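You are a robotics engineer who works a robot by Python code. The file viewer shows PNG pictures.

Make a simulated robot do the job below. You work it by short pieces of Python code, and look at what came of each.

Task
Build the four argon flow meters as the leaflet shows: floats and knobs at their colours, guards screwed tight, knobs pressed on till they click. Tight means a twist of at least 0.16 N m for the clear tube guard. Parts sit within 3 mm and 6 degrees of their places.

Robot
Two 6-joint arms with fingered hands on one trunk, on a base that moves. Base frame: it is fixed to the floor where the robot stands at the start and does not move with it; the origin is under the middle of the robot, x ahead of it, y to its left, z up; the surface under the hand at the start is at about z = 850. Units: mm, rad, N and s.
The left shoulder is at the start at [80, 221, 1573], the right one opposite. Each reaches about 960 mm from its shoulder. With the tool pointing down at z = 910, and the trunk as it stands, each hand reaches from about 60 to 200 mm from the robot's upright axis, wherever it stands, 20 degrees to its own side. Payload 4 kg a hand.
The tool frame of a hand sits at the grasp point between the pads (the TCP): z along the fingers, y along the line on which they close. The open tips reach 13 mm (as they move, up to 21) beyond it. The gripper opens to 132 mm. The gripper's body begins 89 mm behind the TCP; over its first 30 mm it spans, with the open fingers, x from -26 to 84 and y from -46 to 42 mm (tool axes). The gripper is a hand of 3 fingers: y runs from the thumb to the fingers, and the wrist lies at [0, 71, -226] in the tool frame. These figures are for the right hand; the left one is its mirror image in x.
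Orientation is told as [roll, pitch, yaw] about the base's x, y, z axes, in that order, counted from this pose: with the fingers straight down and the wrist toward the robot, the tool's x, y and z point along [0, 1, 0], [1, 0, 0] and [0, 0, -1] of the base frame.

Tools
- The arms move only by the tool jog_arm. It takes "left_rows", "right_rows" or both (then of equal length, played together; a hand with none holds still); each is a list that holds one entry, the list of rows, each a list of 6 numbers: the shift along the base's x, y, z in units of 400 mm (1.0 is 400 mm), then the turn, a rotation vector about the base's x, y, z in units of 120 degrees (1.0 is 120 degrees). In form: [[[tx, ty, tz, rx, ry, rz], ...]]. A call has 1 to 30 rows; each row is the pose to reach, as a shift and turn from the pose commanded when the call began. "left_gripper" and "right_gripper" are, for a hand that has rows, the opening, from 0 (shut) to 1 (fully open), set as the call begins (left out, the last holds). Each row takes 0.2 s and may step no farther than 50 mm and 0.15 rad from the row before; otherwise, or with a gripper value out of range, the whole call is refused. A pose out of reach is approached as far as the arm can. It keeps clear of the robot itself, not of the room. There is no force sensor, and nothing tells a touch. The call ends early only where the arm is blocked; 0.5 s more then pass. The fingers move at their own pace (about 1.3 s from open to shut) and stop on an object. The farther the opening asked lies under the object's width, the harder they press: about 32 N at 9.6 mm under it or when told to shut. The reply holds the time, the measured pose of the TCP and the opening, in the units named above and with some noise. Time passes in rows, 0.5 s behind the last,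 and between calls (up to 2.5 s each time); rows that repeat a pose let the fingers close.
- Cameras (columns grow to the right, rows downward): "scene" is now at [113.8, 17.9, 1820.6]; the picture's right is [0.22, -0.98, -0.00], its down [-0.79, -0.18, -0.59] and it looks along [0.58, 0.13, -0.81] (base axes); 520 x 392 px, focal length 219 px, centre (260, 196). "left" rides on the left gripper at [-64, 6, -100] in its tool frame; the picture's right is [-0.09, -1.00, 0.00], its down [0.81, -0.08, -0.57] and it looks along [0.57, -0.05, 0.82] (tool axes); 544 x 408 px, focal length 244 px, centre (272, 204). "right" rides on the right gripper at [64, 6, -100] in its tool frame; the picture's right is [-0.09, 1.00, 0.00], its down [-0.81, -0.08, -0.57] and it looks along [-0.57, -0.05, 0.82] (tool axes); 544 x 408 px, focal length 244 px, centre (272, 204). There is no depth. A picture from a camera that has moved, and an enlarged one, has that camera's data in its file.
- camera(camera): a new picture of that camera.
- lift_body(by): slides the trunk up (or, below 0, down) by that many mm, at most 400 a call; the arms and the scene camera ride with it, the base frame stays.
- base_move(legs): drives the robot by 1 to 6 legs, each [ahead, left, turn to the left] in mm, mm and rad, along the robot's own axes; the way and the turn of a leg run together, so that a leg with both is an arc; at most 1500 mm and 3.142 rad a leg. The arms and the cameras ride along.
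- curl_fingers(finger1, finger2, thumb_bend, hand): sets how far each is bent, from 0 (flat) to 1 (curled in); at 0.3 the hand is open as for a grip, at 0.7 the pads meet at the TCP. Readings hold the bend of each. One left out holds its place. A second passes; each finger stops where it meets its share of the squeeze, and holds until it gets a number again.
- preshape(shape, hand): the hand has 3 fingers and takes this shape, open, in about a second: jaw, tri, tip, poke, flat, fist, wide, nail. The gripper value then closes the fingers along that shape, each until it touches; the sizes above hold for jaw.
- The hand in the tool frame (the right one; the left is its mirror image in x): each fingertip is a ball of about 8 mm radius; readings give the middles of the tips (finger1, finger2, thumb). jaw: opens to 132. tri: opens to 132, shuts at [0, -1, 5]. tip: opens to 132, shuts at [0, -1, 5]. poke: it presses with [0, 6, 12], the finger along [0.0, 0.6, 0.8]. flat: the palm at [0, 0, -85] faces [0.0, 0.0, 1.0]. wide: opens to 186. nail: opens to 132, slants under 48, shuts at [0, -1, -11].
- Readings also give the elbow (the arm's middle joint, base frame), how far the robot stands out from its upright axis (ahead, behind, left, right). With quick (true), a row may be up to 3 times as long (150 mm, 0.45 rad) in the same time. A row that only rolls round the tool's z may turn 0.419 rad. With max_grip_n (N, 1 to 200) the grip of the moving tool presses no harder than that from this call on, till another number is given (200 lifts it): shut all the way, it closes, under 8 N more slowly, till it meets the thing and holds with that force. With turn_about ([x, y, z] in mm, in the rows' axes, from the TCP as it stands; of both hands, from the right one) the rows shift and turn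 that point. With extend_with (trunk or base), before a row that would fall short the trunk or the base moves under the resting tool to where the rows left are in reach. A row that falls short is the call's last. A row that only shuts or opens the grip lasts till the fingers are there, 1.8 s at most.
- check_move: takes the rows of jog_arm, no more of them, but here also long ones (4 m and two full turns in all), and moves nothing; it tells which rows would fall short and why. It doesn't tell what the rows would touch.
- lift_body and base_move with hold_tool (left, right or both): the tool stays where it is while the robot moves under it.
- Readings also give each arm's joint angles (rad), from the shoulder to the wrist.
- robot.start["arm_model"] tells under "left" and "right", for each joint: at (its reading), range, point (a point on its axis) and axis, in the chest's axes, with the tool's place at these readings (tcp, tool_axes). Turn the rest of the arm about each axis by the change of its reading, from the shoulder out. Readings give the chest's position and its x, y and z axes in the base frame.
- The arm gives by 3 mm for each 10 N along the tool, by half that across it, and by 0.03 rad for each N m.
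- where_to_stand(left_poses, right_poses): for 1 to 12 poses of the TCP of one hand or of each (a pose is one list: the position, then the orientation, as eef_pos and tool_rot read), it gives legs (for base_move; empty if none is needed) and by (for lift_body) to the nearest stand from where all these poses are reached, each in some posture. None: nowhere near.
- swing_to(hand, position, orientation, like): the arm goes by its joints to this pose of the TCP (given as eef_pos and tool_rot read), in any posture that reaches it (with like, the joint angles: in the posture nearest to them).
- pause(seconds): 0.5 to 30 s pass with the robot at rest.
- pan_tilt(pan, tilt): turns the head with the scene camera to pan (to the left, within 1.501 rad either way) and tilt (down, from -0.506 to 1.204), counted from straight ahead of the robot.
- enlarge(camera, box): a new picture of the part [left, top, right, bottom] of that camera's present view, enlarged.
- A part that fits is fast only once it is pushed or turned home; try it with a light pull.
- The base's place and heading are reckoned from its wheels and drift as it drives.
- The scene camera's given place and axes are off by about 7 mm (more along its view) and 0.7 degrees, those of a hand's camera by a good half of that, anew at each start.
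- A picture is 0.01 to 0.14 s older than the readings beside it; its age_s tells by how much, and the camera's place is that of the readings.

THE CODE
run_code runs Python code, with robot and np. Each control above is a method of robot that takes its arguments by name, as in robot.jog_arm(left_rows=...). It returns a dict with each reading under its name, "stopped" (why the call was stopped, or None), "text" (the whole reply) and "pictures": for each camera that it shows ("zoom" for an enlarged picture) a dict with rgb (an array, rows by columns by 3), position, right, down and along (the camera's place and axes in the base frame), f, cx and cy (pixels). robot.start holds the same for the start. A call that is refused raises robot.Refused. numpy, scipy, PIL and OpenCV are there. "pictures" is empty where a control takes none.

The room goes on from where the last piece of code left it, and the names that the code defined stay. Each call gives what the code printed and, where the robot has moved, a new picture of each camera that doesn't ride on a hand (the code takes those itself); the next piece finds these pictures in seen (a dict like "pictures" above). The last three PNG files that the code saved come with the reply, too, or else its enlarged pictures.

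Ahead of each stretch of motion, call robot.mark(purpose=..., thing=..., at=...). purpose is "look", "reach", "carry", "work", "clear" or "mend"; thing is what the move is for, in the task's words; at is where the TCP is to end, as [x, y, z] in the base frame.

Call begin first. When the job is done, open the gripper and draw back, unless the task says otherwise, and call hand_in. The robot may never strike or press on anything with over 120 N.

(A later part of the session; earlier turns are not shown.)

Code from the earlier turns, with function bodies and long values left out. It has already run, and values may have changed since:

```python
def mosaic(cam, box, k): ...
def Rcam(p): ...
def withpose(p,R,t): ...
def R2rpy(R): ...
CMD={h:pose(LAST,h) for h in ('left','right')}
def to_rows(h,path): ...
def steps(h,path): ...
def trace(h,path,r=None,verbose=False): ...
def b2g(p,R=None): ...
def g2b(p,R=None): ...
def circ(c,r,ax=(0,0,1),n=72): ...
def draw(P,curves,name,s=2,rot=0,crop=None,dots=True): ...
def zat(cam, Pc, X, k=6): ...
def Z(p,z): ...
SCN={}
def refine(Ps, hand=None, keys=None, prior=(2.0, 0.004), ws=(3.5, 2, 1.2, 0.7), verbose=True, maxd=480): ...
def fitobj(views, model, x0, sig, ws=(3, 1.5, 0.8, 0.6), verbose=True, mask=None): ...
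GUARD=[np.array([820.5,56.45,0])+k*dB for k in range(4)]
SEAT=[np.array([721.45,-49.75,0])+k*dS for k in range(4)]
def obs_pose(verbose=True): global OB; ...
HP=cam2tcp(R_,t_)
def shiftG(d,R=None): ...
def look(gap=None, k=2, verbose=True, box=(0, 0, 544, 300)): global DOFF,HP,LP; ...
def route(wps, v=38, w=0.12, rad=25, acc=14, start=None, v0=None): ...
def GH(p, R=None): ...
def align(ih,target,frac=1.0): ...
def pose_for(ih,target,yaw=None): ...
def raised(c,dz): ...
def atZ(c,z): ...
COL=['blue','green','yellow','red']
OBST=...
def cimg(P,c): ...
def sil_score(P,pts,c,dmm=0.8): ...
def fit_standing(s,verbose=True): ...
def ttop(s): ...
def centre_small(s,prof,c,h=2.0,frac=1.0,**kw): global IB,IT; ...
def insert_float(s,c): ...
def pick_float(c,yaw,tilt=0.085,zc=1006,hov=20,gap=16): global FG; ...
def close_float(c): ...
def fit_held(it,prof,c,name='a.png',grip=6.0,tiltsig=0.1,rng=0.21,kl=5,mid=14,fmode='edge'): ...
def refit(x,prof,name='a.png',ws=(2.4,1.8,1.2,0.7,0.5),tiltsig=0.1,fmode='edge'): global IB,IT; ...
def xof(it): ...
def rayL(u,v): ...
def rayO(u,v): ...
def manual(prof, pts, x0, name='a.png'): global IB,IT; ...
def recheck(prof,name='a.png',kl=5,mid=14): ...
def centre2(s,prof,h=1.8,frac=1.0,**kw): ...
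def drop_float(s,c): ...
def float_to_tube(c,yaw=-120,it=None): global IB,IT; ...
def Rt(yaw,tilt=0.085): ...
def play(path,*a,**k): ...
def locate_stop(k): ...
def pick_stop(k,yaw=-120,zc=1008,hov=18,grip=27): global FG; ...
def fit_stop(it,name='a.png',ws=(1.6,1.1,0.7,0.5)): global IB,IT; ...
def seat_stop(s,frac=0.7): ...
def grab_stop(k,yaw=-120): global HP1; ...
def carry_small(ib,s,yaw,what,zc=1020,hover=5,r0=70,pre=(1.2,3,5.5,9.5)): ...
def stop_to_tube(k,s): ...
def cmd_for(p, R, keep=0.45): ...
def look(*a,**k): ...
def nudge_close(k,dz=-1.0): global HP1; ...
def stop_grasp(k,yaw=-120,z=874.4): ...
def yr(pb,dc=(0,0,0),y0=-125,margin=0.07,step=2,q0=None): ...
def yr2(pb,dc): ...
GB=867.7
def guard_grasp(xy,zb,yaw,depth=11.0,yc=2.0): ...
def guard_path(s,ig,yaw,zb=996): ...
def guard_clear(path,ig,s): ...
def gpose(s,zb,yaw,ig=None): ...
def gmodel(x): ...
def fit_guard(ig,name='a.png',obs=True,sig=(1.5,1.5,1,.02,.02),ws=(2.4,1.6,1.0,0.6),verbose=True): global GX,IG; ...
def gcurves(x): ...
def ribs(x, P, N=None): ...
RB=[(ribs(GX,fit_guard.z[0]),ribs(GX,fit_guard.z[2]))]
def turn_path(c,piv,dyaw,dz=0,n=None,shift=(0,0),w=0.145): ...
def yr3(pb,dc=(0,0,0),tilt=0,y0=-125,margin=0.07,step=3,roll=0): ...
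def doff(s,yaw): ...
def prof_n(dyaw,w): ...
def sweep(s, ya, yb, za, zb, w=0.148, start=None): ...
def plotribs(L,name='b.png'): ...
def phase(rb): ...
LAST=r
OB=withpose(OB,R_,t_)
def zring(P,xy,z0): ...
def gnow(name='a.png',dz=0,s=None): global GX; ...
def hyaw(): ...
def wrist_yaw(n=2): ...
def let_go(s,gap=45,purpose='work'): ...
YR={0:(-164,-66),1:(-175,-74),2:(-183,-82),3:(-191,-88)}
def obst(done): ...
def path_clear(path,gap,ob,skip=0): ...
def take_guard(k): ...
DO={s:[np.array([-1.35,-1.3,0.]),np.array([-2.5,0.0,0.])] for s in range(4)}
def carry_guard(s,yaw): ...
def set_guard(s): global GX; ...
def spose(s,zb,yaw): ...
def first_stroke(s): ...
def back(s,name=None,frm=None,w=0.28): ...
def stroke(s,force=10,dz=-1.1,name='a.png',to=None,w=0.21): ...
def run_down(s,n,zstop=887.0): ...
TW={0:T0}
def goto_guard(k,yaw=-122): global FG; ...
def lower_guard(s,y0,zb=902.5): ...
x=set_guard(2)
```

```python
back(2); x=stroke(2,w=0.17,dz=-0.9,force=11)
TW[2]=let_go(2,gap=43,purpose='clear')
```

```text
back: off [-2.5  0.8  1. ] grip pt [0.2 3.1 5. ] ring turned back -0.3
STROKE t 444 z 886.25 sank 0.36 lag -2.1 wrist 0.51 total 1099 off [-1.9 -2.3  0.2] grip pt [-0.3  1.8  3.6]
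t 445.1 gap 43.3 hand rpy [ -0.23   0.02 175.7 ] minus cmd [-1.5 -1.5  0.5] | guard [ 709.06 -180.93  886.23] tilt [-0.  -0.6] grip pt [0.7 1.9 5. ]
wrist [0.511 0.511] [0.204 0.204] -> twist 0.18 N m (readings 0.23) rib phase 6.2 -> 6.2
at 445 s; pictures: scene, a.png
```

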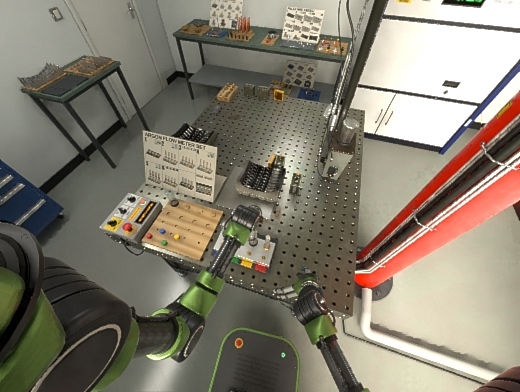

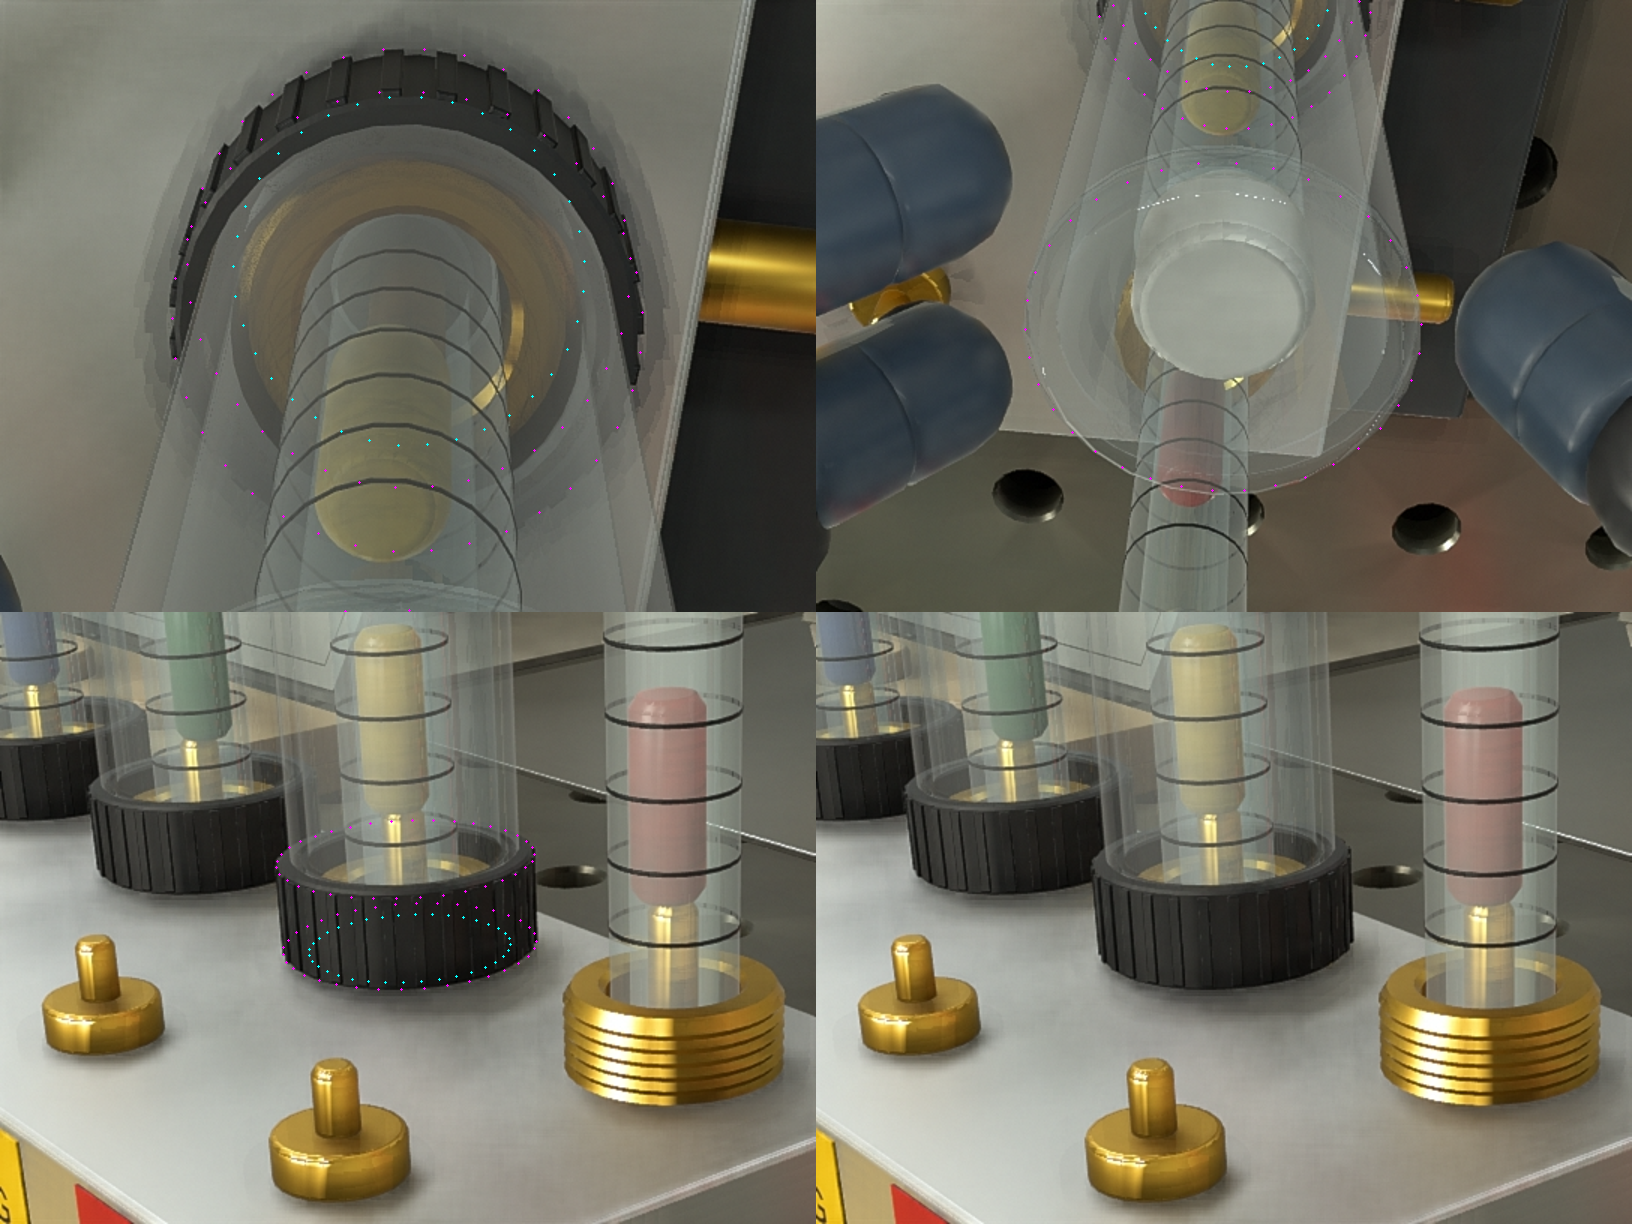

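```python
def nip(s,ya,yb,force=14):
    zb=GX[2]; frm=np.degrees(R2rpy(b2g(*CMD['left'])[1])[2]); frm=frm-360 if frm>0 else frm
    robot.mark(purpose='work',thing='screw the clear tube guard tight (regrip)',at=spose(s,zb-1,ya)[0].tolist())
    play(sweep(s,frm,ya,zb-1,zb-1.5,w=0.25),grip=43,show=False); gnow(None); ph=phase(RB[-1][1])
    path=[CMD['left']]+sweep(s,ya,yb,zb-1.5,zb-1.8,w=0.07)
    robot.mark(purpose='work',thing='screw the clear tube guard tight on the %s seat'%COL[s],at=path[-1][0].tolist())
    play(path,grip=0,force=force,show=False); gnow(None); print('ring turned (mod 12.9) %.1f'%((ph-phase(RB[-1][1])+1)%(360/28)-1),'wrist',hyaw(),LAST['left_fingertips'])
nip(2,-150,-163)
TW[2]=let_go(2,gap=43,purpose='clear')
```

```text
t 446.5 gap 43.4 hand rpy [  -0.01   -0.09 -149.8 ] minus cmd [-1.4 -1.2  0.6] | guard [ 709.16 -181.    886.01] tilt [ 0.3 -0.7] grip pt [0.7 2.5 4.3]
t 449.0 gap 30.5 hand rpy [  -0.08   -0.17 -162.24] minus cmd [-1.5 -0.9 -0.4] | guard [ 709.03 -180.97  886.16] tilt [ 0.3 -0.7] grip pt [1.2 2.4 2.9]
ring turned (mod 12.9) 6.1 wrist 0.7576708258480734 [[-12.5, 22.0, 5.3], [12.2, 22.0, 4.6], [0.4, -23.1, 3.9]]
t 450.1 gap 43.5 hand rpy [  -0.1    -0.12 -162.8 ] minus cmd [-1.5 -0.9  0.5] | guard [ 708.98 -180.98  886.14] tilt [ 0.3 -0.7] grip pt [1.2 2.4 3.8]
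wrist [0.759 0.759] [0.199 0.2  ] -> twist 0.33 N m (readings 0.40) rib phase 12.4 -> 12.8
at 450 s; pictures: scene, a.png
```

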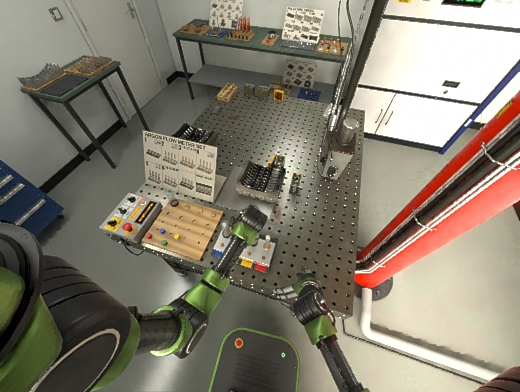

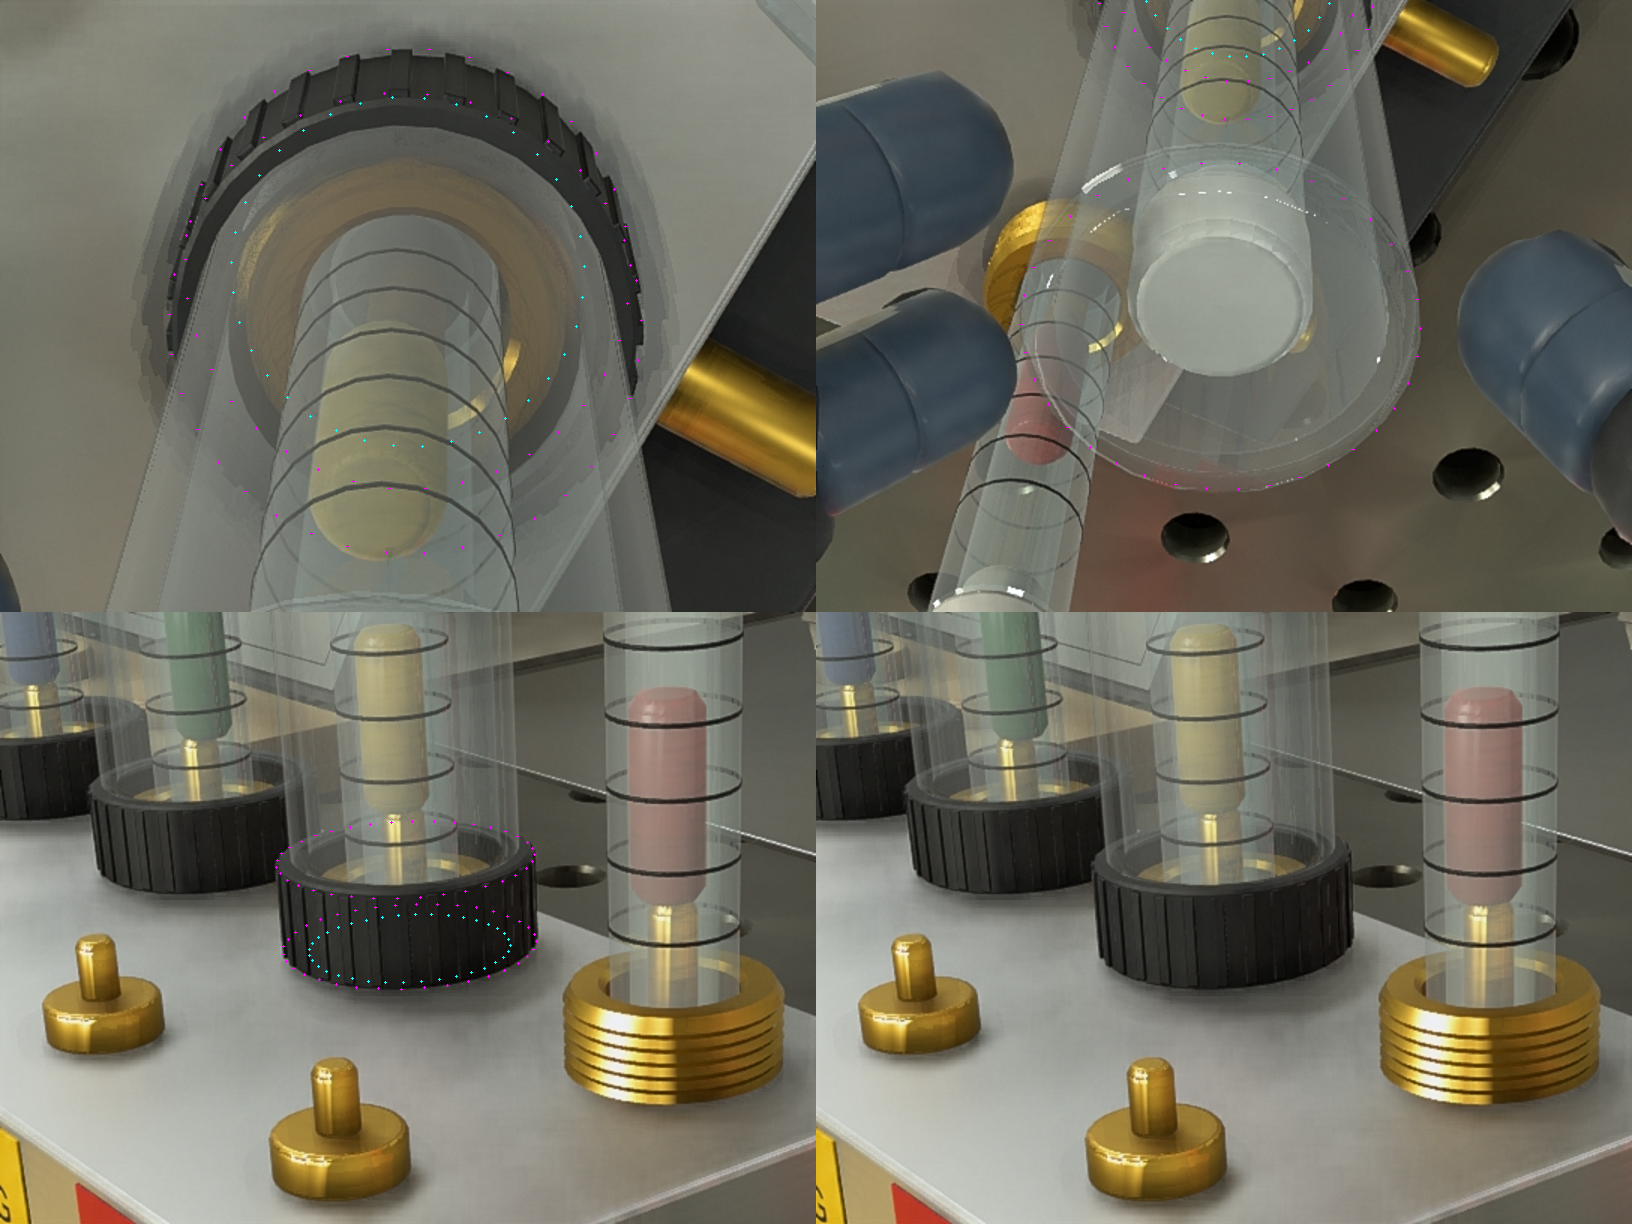

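```python
k=3; FG=guard_grasp(GUARD[3],GB,-132,yc=2.7); g=raised(GH(*FG),40-0.6); a=CMD['left']
path=route([atZ(a,1024),g],rad=[13],acc=14,v=42,w=0.14)
pc=path_clear(path,50,obst(3)); print(len(path),trace('left',path),pc,steps('left',path))
print(robot.check_move(left_rows=[to_rows('left',path)])['text'][:400])
assert pc[1]>3
robot.mark(purpose='reach',thing='clear tube guard',at=raised(g,-40)[0].tolist())
play(path,grip=50); look(); e=HP[1].T@(HP[0]-FG[0]); print('error (tool axes)',e, LAST['chest position'])
zl=zat('left',LP,Z(GUARD[3],950),3); draw(zl,[circ(Z(GUARD[3],973.7),18.5),circ(Z(GUARD[3],883),20.75)],'b.png',1.5)
```

```text
16 (np.float64(0.24), array([ 0.53 ,  0.794,  0.56 , -0.309, -0.707, -2.662])) ('s2', 5.4, array([ 711., -180.,  990.])) (np.float64(39.164901716271004), 0.04431396751406678)
every row is in reach
left fingertips at the last pose, as now bent (base frame): [[818.0, 268.0, 1008.0], [836.0, 252.0, 1008.0], [867.0, 304.0, 1009.0]]
t 453.9 pos [ 845.9  282.5 1013.4] err [-2.1  0.5  1. ] rot err [ 0.08  0.09 -0.16] gap 49.6 [[-11.5, 33.4, 5.2], [11.3, 32.6, 4.9], [-0.3, -34.6, 3.9]]
refine: n 179 feats 6 med 0.14 shift [0.09 1.48 0.94] rot [ 0.1  -0.1  -0.09]
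hand [ 842.556  281.156 1009.871] rpy [   0.026    0.153 -132.119] minus cmd [-2.971  1.318  1.271]
error (tool axes) [ -2.21   -0.679 -40.67 ] [194.1, -302.0, 1582.7]
at 454 s; pictures: scene, b.png
```

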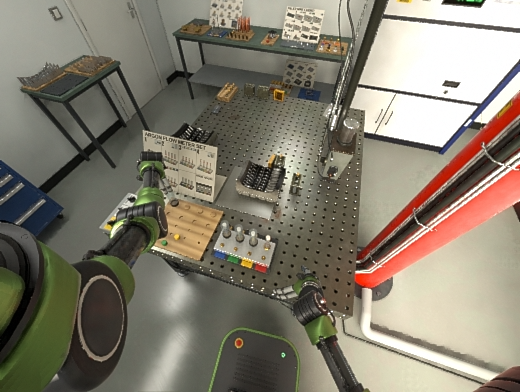

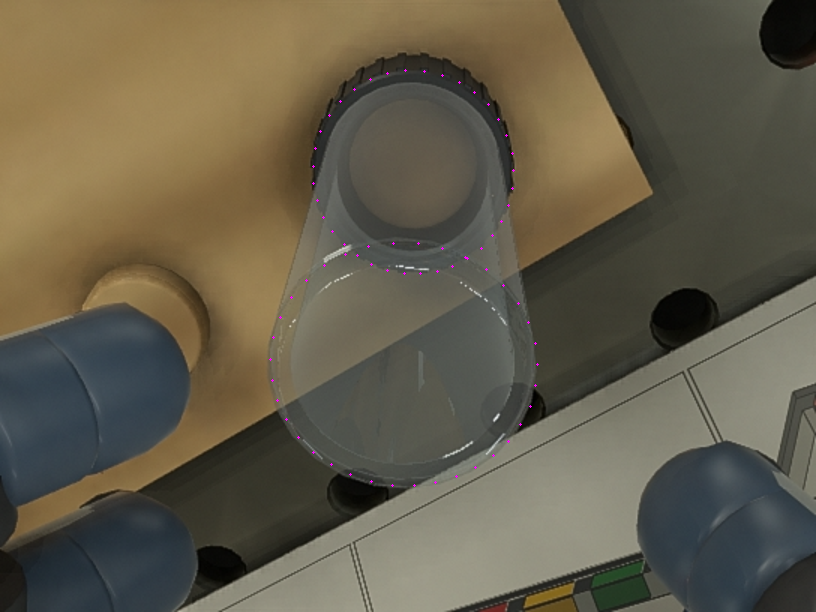

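```python
def reobs():
    global OB
    P,_=mosaic('right',[136,60,408,264],4); P=withpose(P,Rcam(OB),OB['position'])
    R_,t_=refine([P],None,keys=('hole','seat','coll'),prior=(3,0.01),ws=(4,2,1,0.6),maxd=480); OB=withpose(OB,R_,t_)
robot.mark(purpose='reach',thing='clear tube guard',at=raised(CMD['left'],-41)[0].tolist())
r=robot.lift_body(by=-41,hold_tool='right'); LAST=r; CMD['left']=raised(CMD['left'],-41); print(r['stopped'],r['left_eef_pos'],CMD['left'][0],r['right_eef_pos'],r['chest position'])
look(); e=HP[1].T@(HP[0]-FG[0]); print('error (tool axes)',e)
assert np.abs(e).max()<3.5
SCN.pop('gring3'); OBST.pop('guard3')
g=shiftG(-(HP[0]-FG[0])*0.75); robot.mark(purpose='reach',thing='clear tube guard (close on it)',at=g[0].tolist())
play([g],show=False); play([g],grip=0,force=14); look()
x=fit_guard((HP[1].T@(Z(GUARD[3],GB)-HP[0]),HP[1].T@np.array([0,0,1.])),obs=False,sig=(2,2,0.3,.03,.03))
```

```text
None [846.4, 282.7, 973.4] [848.047 281.977 971.42 ] [563.7, -365.2, 955.4] [193.3, -301.7, 1544.7]
refine: n 162 feats 5 med 0.1 shift [0.6  0.89 1.44] rot [ 0.08 -0.03 -0.03]
hand [843.261 280.863 969.72 ] rpy [  -0.06     0.073 -132.119] minus cmd [-2.265  1.025  2.12 ]
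error (tool axes) [-1.51  -0.827 -0.518]
t 458.2 pos [846.4 279.3 972.6] err [-2.1 -1.5  1.6] rot err [-0.01  0.16 -0.16] gap 29.7 [[-12.0, 23.8, 4.5], [12.1, 23.1, 5.3], [-0.8, -23.8, 4.0]]
refine: n 128 feats 4 med 0.1 shift [-0.58  0.43  1.12] rot [ 0.04  0.04 -0.09]
hand [842.797 277.818 968.648] rpy [  -0.093   -0.049 -132.122] minus cmd [-3.154 -0.801  1.438]
bottom [840.704 277.81  867.804] tilt [ 0.3 -1.4] | in hand: bottom [ -1.4   1.3 100.8] axis [ 0.018  0.015 -1.   ] grip point [0.4 2.8 2.9] n 49 0.13
at 458 s; pictures: scene, a.png
```

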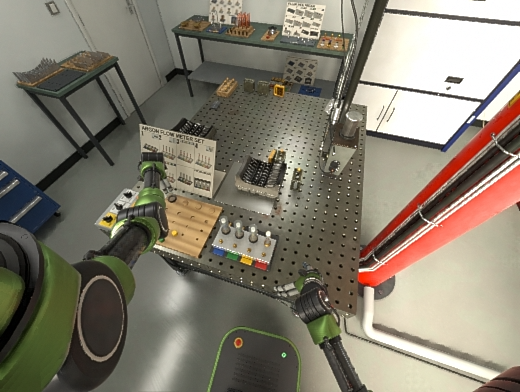

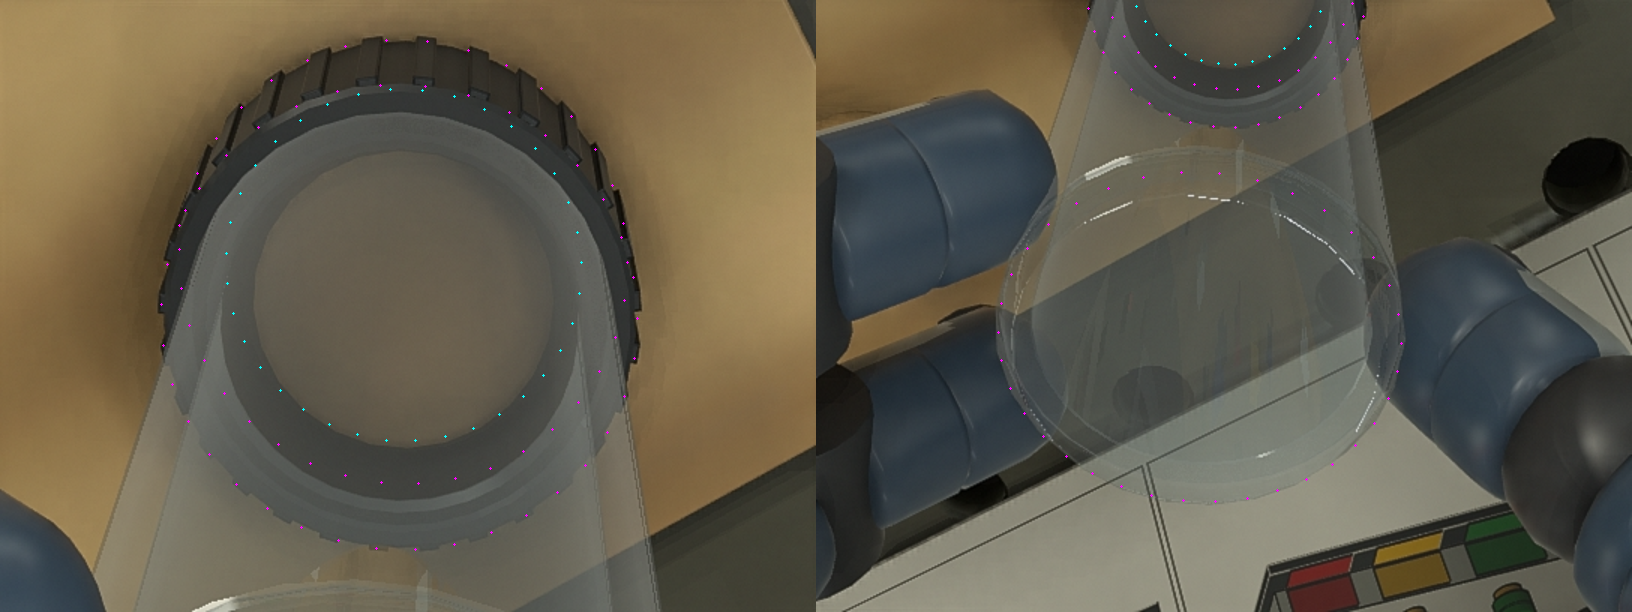

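```python
robot.mark(purpose='carry',thing='clear tube guard to the red seat',at=g2b(Z(SEAT[3],992)).tolist())
r=robot.lift_body(by=41,hold_tool='right'); LAST=r; CMD['left']=raised(CMD['left'],41); print(r['stopped'],r['left_eef_pos'],CMD['left'][0],r['right_eef_pos'],r['chest position'],r['trunk travel left (down, up)'])
reobs(); look()
x=fit_guard(IG,None,obs=False,sig=(2,2,0.3,.02,.02))
def carry_guard(s,yaw,lift=45):
    h=GH(*pose_for(IG,Z(SEAT[s],996)+[0,0,0],np.radians(yaw))); a=CMD['left']; best=None
    for ang in range(20,80,8):
        for side in (50,65,80,100,130,160):
            for up in (10,16):
                d=np.array([np.cos(np.radians(ang)),np.sin(np.radians(ang))])
                path=route(([raised(a,lift)] if lift else [])+[(np.array([*(h[0][:2]+d*side),h[0][2]+up]),h[1]),h],rad=([38] if lift else [])+[side*0.7],v=44,acc=15)
                L=sum(np.linalg.norm(p[0]-q[0]) for p,q in zip([a]+path,path))
                if best is None or L<best[0]:
                    gc=guard_clear(path,IG,s)
                    if gc[0]>8.2: best=(L,path,gc,(ang,side,up))
    path=best[1]; print(len(path),trace('left',path),best[2:],steps('left',path))
    play(path); look(); obs_pose(False)
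    x=fit_guard(IG,'b.png',sig=(2,2,1,.02,.02)); print('off',x[:2]-SEAT[s][:2]); return x
YR[3]=(-192,-87.5)
x=carry_guard(3,-127,lift=0)
if np.linalg.norm(x[:2]-SEAT[3][:2])<4.5 and fitobj.med<0.25: x=lower_guard(3,-127)
```

```text
None [848.2, 281.1, 1012.7] [ 848.475  280.759 1012.03 ] [563.6, -365.3, 954.8] [194.7, -301.6, 1582.2] [-837.0, 3.0]
refine: n 689 feats 26 med 0.12 shift [ 0.09  1.05 -0.23] rot [-0.07  0.02  0.  ]
refine: n 144 feats 5 med 0.13 shift [-0.31  0.99  1.12] rot [-0.01 -0.09 -0.07]
hand [ 843.394  278.331 1009.435] rpy [   0.015   -0.013 -132.142] minus cmd [-2.557 -0.289  1.225]
bottom [842.864 278.347 908.572] tilt [ 0.1 -1.5] | in hand: bottom [ -0.4   0.3 100.9] axis [ 0.02   0.018 -1.   ] grip point [1.5 2.1 2.9] n 37 0.21
16 (np.float64(0.23), array([-0.488,  0.224,  1.756, -0.685, -1.782, -1.936])) ((np.float64(8.725802132956987), array([ 741., -220., 1001.])), (28, 65, 10)) (np.float64(43.420101372670665), 0.009202112149076076)
t 464.1 pos [ 705.7 -243.4 1103.9] err [-3.2 -1.4  3.3] rot err [-0.1   0.12 -0.16] gap 30.2 [[-13.0, 23.6, 4.5], [12.6, 22.5, 4.7], [-0.4, -22.2, 3.2]]
refine: n 1072 feats 40 med 0.19 shift [-0.44  0.    1.96] rot [ 0.02  0.04 -0.06]
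hand [ 700.98  -245.017 1099.469] rpy [   1.011   -1.119 -127.119] minus cmd [-3.498 -1.425  2.64 ]
bottom [ 700.475 -247.372  999.533] tilt [-0.8  0.1] | in hand: bottom [ -0.7   0.2 100. ] axis [ 0.006  0.027 -1.   ] grip point [-0.1  2.9  2. ] n 85 0.16
off [-2.225 -0.522]
9 (np.float64(0.08), array([-0.468,  0.307,  1.365, -0.638, -1.932, -1.258])) (np.float64(12.213131794438926), 0.08347488525917747)
t 466.3 pos [ 707.7 -243.9 1008.4] err [-2.2 -1.6  2.2] rot err [-0.17  0.19 -0.12] gap 29.8 [[-11.4, 21.8, 4.9], [11.7, 22.1, 4.7], [0.2, -23.0, 3.5]]
refine: n 686 feats 27 med 0.17 shift [-0.1   0.42  0.76] rot [-0.02  0.07 -0.06]
hand [ 702.297 -245.023 1004.252] rpy [  0.191  -1.586 -90.646] minus cmd [-3.194 -1.054  1.831]
bottom [ 703.439 -250.157  904.663] tilt [-0.9  1.8] | in hand: bottom [ 0.9  2.4 99.7] axis [-0.012 -0.003 -1.   ] grip point [-0.3  2.1  1.7] n 76 0.15
off [ 0.739 -3.307]
at 466 s; pictures: scene, b.png, a.png
```

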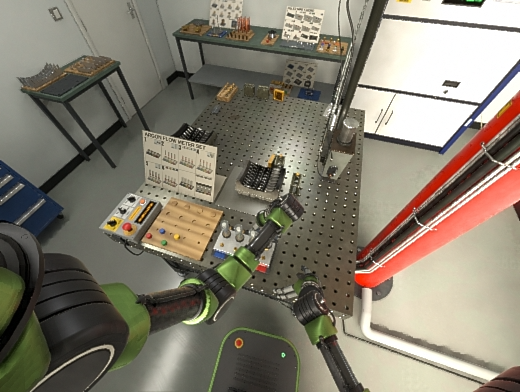

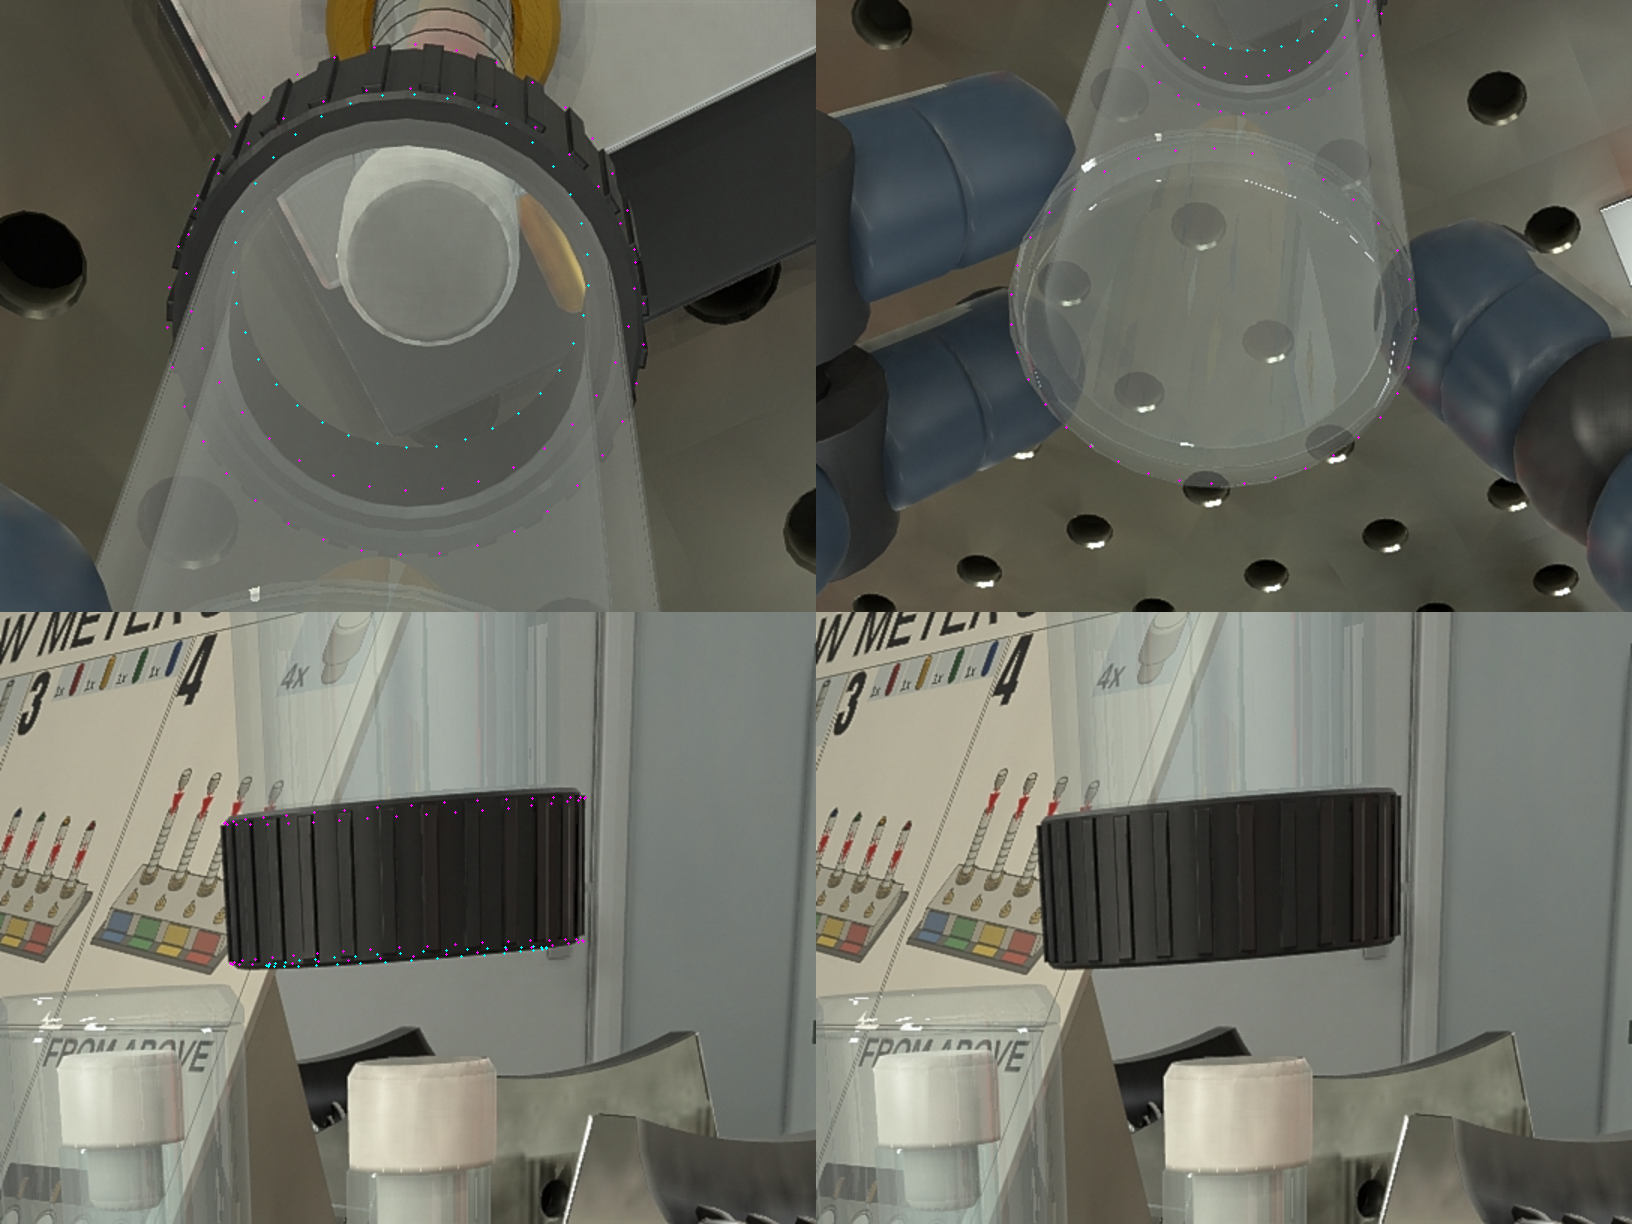

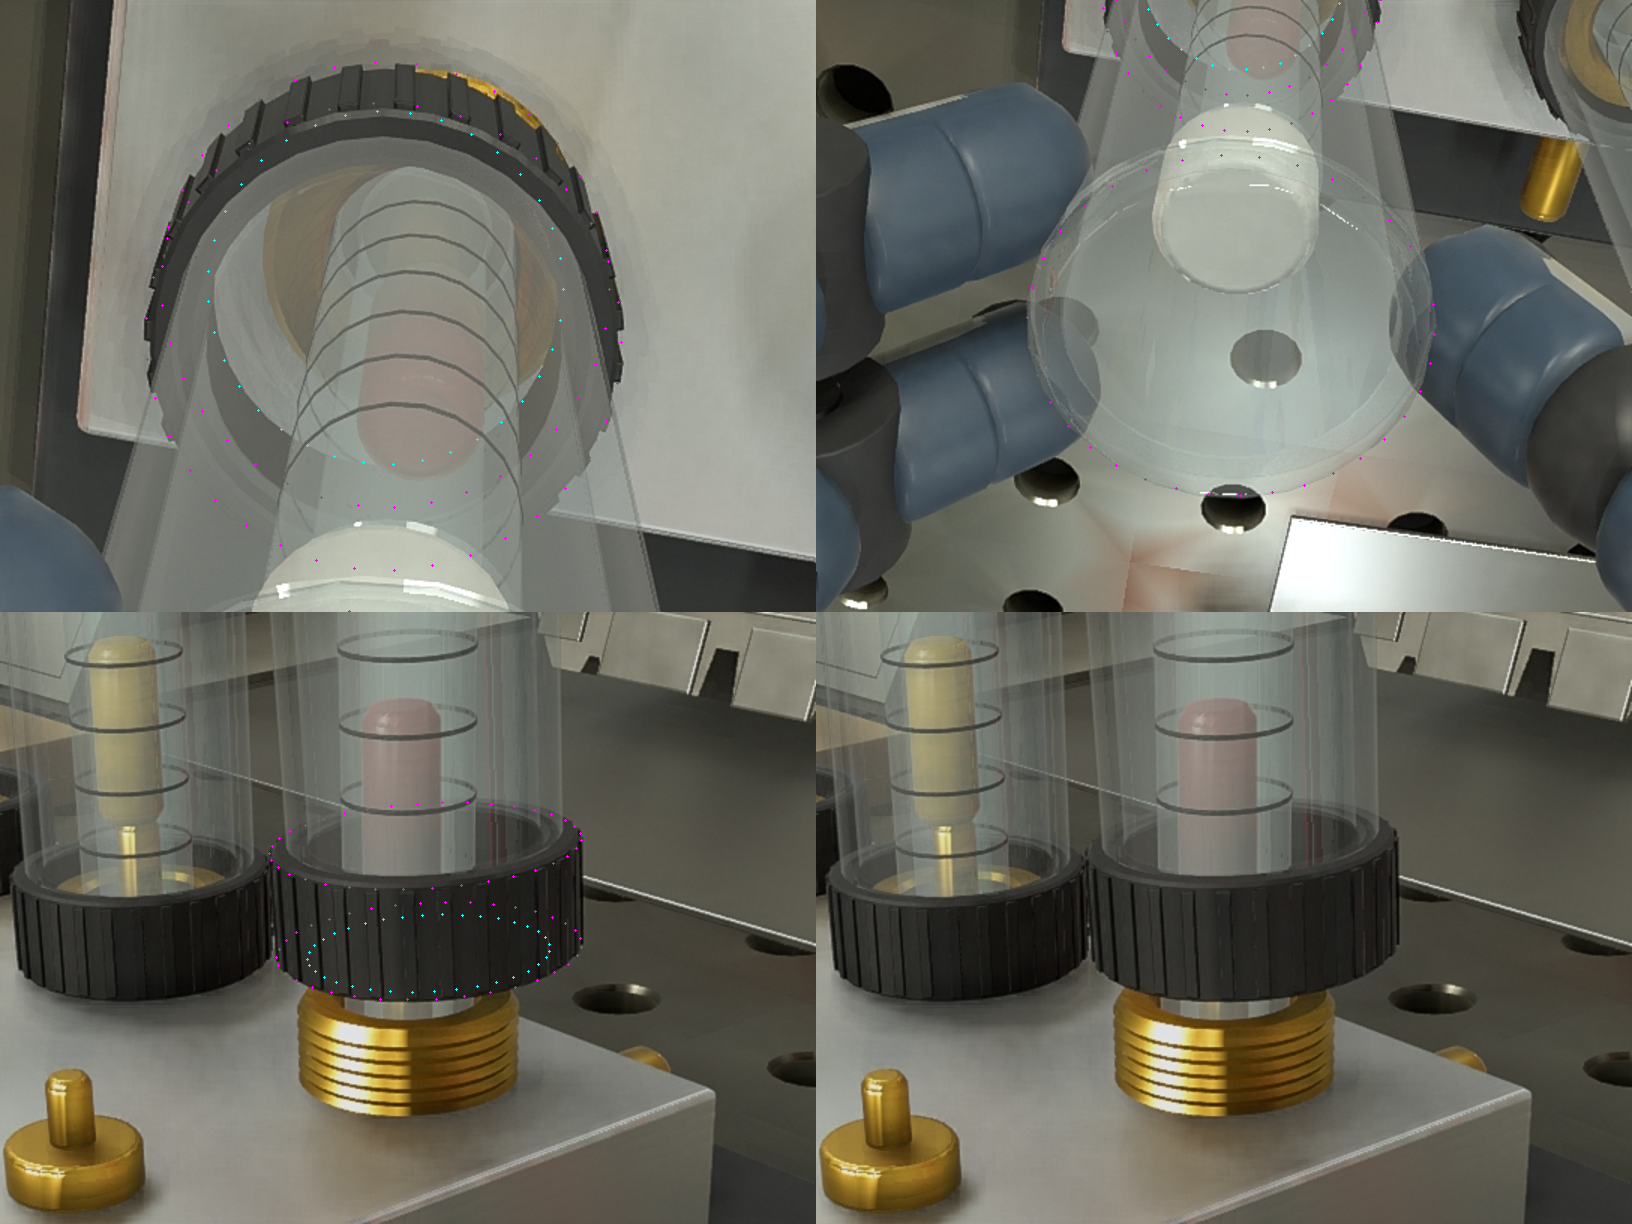

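```python
CMD['left']=(CMD['left'][0]+np.array([-0.4,-0.6,1.0]),CMD['left'][1]); look()
def set_guard(s):
    global GX
    path=[align(IG,Z(SEAT[s],z),1.0) for z in (903,900.5,897.5,894,890.3)]
    print(trace('left',path),steps('left',path))
    robot.mark(purpose='carry',thing='set the clear tube guard on the %s seat thread'%COL[s],at=path[-1][0].tolist())
    SCN.pop('seat%d'%s)
    play(path); GX=np.array([*Z(SEAT[s],892.1),0,0]); RB.clear(); x=gnow('a.png'); print('off',x[:2]-SEAT[s][:2]); return x
DO[3]=[np.array([-1.0,-1.9,0.]),np.array([-2.7,0.0,0.])]
x=set_guard(3)
if x[2]<892.7:
    first_stroke(3)
    if GX[2]<x[2]-0.25: run_down(3,4)
```

```text
refine: n 688 feats 27 med 0.17 shift [0.14 0.73 0.27] rot [-0.02  0.07 -0.06]
hand [ 702.323 -245.019 1004.261] rpy [  0.182  -1.586 -90.646] minus cmd [-2.766 -0.452  0.84 ]
(np.float64(0.06), array([-0.479,  0.325,  1.296, -0.651, -1.918, -1.235])) (np.float64(3.7000000000000455), 0.03424253783657369)
t 467.5 pos [ 709.  -243.8  996.8] err [-0.6 -1.2  3.4] rot err [-0.16  0.06 -0.07] gap 29.8 [[-11.4, 21.8, 4.9], [11.9, 21.9, 4.1], [0.2, -23.0, 3.5]]
t 467.5 gap 29.8 hand rpy [ -0.6    0.18 -90.59] minus cmd [-1.3 -0.3  2.1] | guard [ 702.7  -247.    892.44] tilt [0.4 0.1] grip pt [-0.5  2.3  1.3]
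off [-0.001 -0.154]
(np.float64(0.09), array([-0.38 ,  0.05 ,  1.65 , -0.158, -1.017, -2.908]))
t 470.8 gap 30.5 hand rpy [ -0.63   0.37 169.71] minus cmd [-0.8 -2.4  1.7] | guard [ 702.77 -246.97  891.84] tilt [-0.1 -0.4] grip pt [-0.1  1.9  1.2]
  turned 100 sank 0.60 lag 1.5 wrist 0.21
back: off [-2.6  0.6  0.3] grip pt [0.5 3.  4.3] ring turned back -0.0
STROKE t 478 z 891.45 sank 0.40 lag 0.3 wrist -0.13 total 203 off [-1.2 -1.5  1.1] grip pt [0.6 2.  4.4]
back: off [-2.8  0.4  0.1] grip pt [0.1 2.8 4. ] ring turned back 0.2
STROKE t 485 z 890.91 sank 0.60 lag 0.8 wrist -0.22 total 306 off [-0.9 -1.5 -0. ] grip pt [1.  2.5 3.5]
back: off [-2.7 -0.3  0.7] grip pt [0.4 1.9 4.8] ring turned back 0.4
STROKE t 492 z 890.10 sank 0.76 lag 0.9 wrist -0.06 total 409 off [-0.9 -1.1  0.7] grip pt [1.3 2.3 4.4]
back: off [-3.1 -0.1  0.3] grip pt [1.  2.2 4.3] ring turned back 0.0
STROKE t 499 z 889.66 sank 0.48 lag 1.1 wrist -0.23 total 513 off [-1.1 -1.3  0.4] grip pt [0.6 2.2 3.8]
at 499 s; pictures: scene, a.png
```

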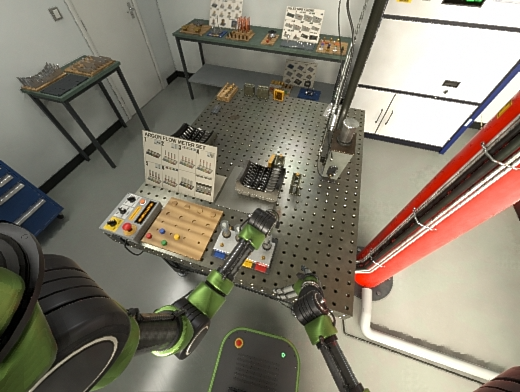

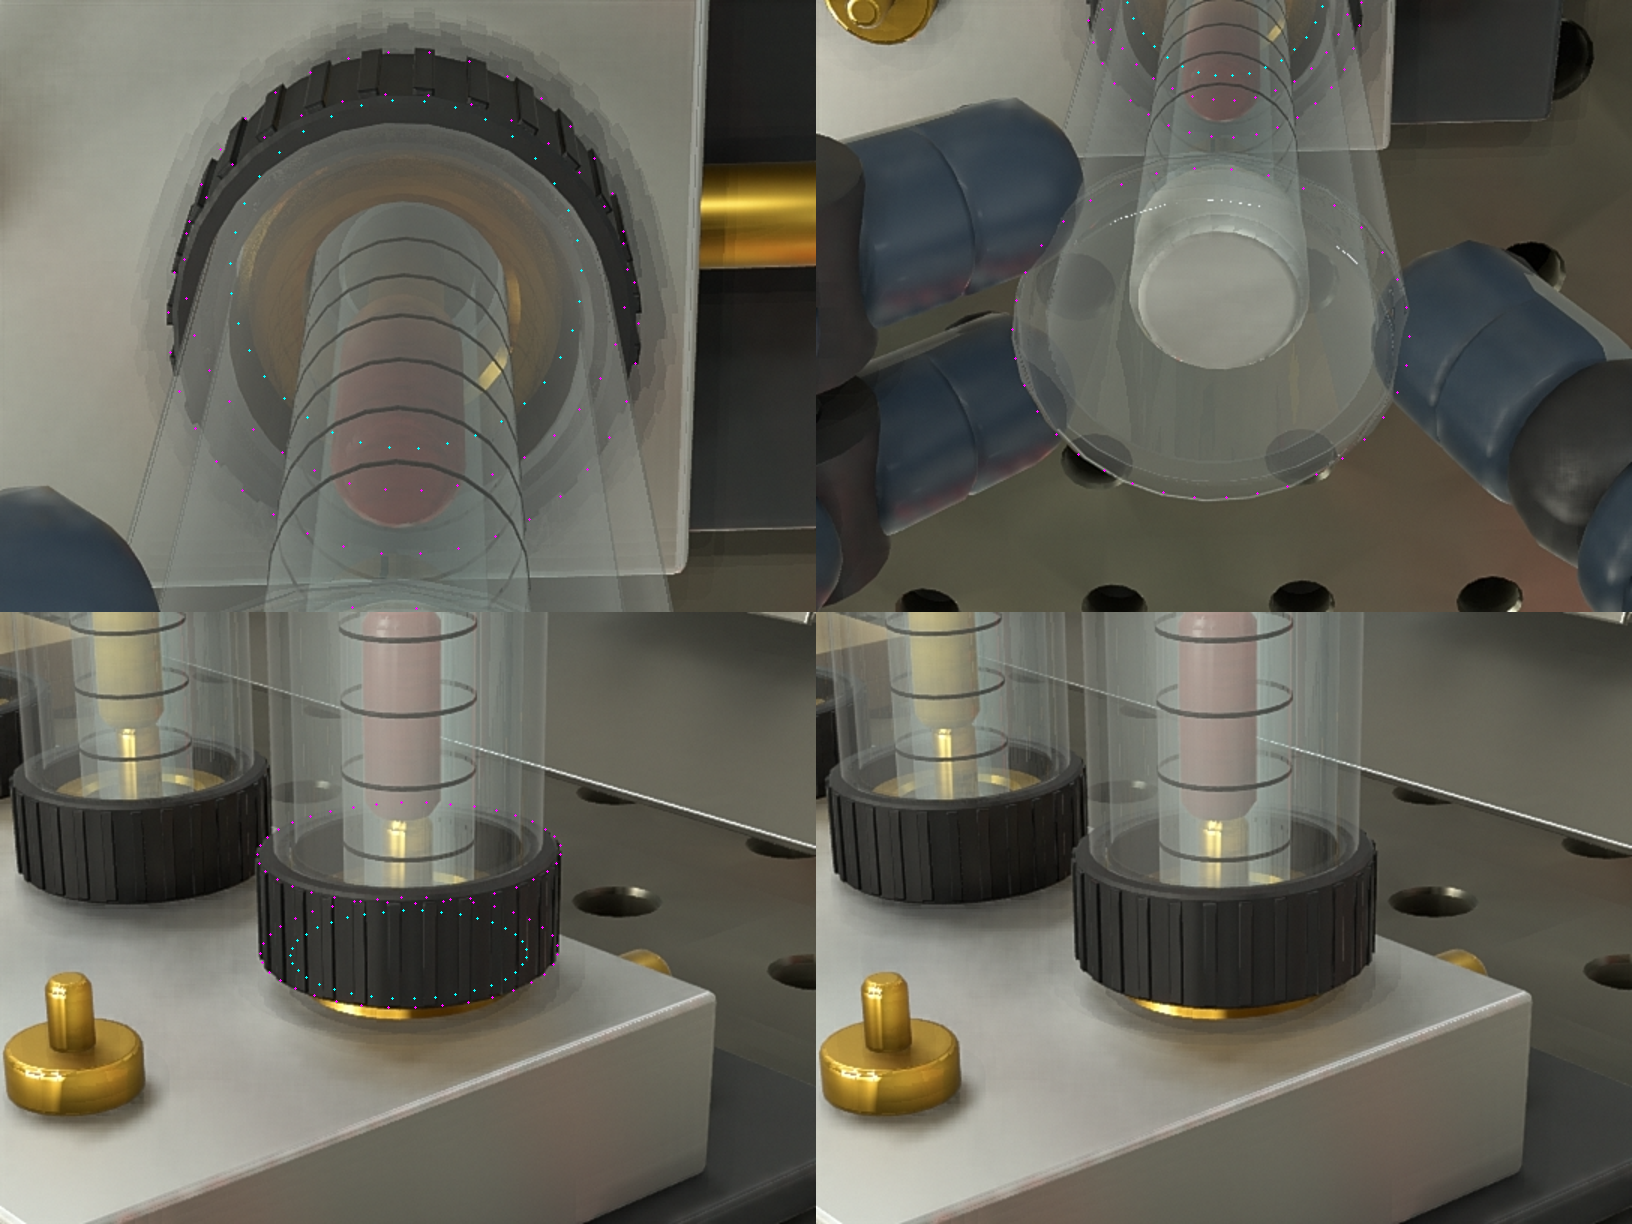

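```python
run_down(3,5,zstop=886.6)
```

```text
back: off [-2.6  0.6  0.1] grip pt [0.2 2.9 4.1] ring turned back 0.2
STROKE t 506 z 889.25 sank 0.48 lag 2.3 wrist -0.15 total 615 off [-1.3 -1.6  0.7] grip pt [0.2 2.1 4. ]
back: off [-3.   0.3  0.5] grip pt [0.7 2.4 4.4] ring turned back -0.1
STROKE t 512 z 888.47 sank 0.84 lag 1.6 wrist 0.13 total 718 off [-1.1 -1.3  0.3] grip pt [0.6 2.3 4. ]
back: off [-1.8  0.5  0.4] grip pt [-0.5  2.6  4.5] ring turned back 0.1
STROKE t 519 z 887.73 sank 0.68 lag 2.3 wrist -0.04 total 820 off [-1.3 -1.9  0.4] grip pt [-0.6  2.2  4. ]
back: off [-2.3  0.3  0.3] grip pt [0.6 2.3 4.3] ring turned back -0.3
STROKE t 526 z 887.20 sank 0.52 lag -0.2 wrist -0.10 total 925 off [-1.6 -1.8  0.2] grip pt [0.1 2.  3.6]
back: off [-3.   0.7  0.4] grip pt [1.4 2.8 4.4] ring turned back 0.4
STROKE t 533 z 886.58 sank 0.60 lag 1.5 wrist -0.14 total 1028 off [-1.4 -1.3  0.4] grip pt [1.  2.1 3.9]
halt
at 533 s; pictures: scene, a.png
```

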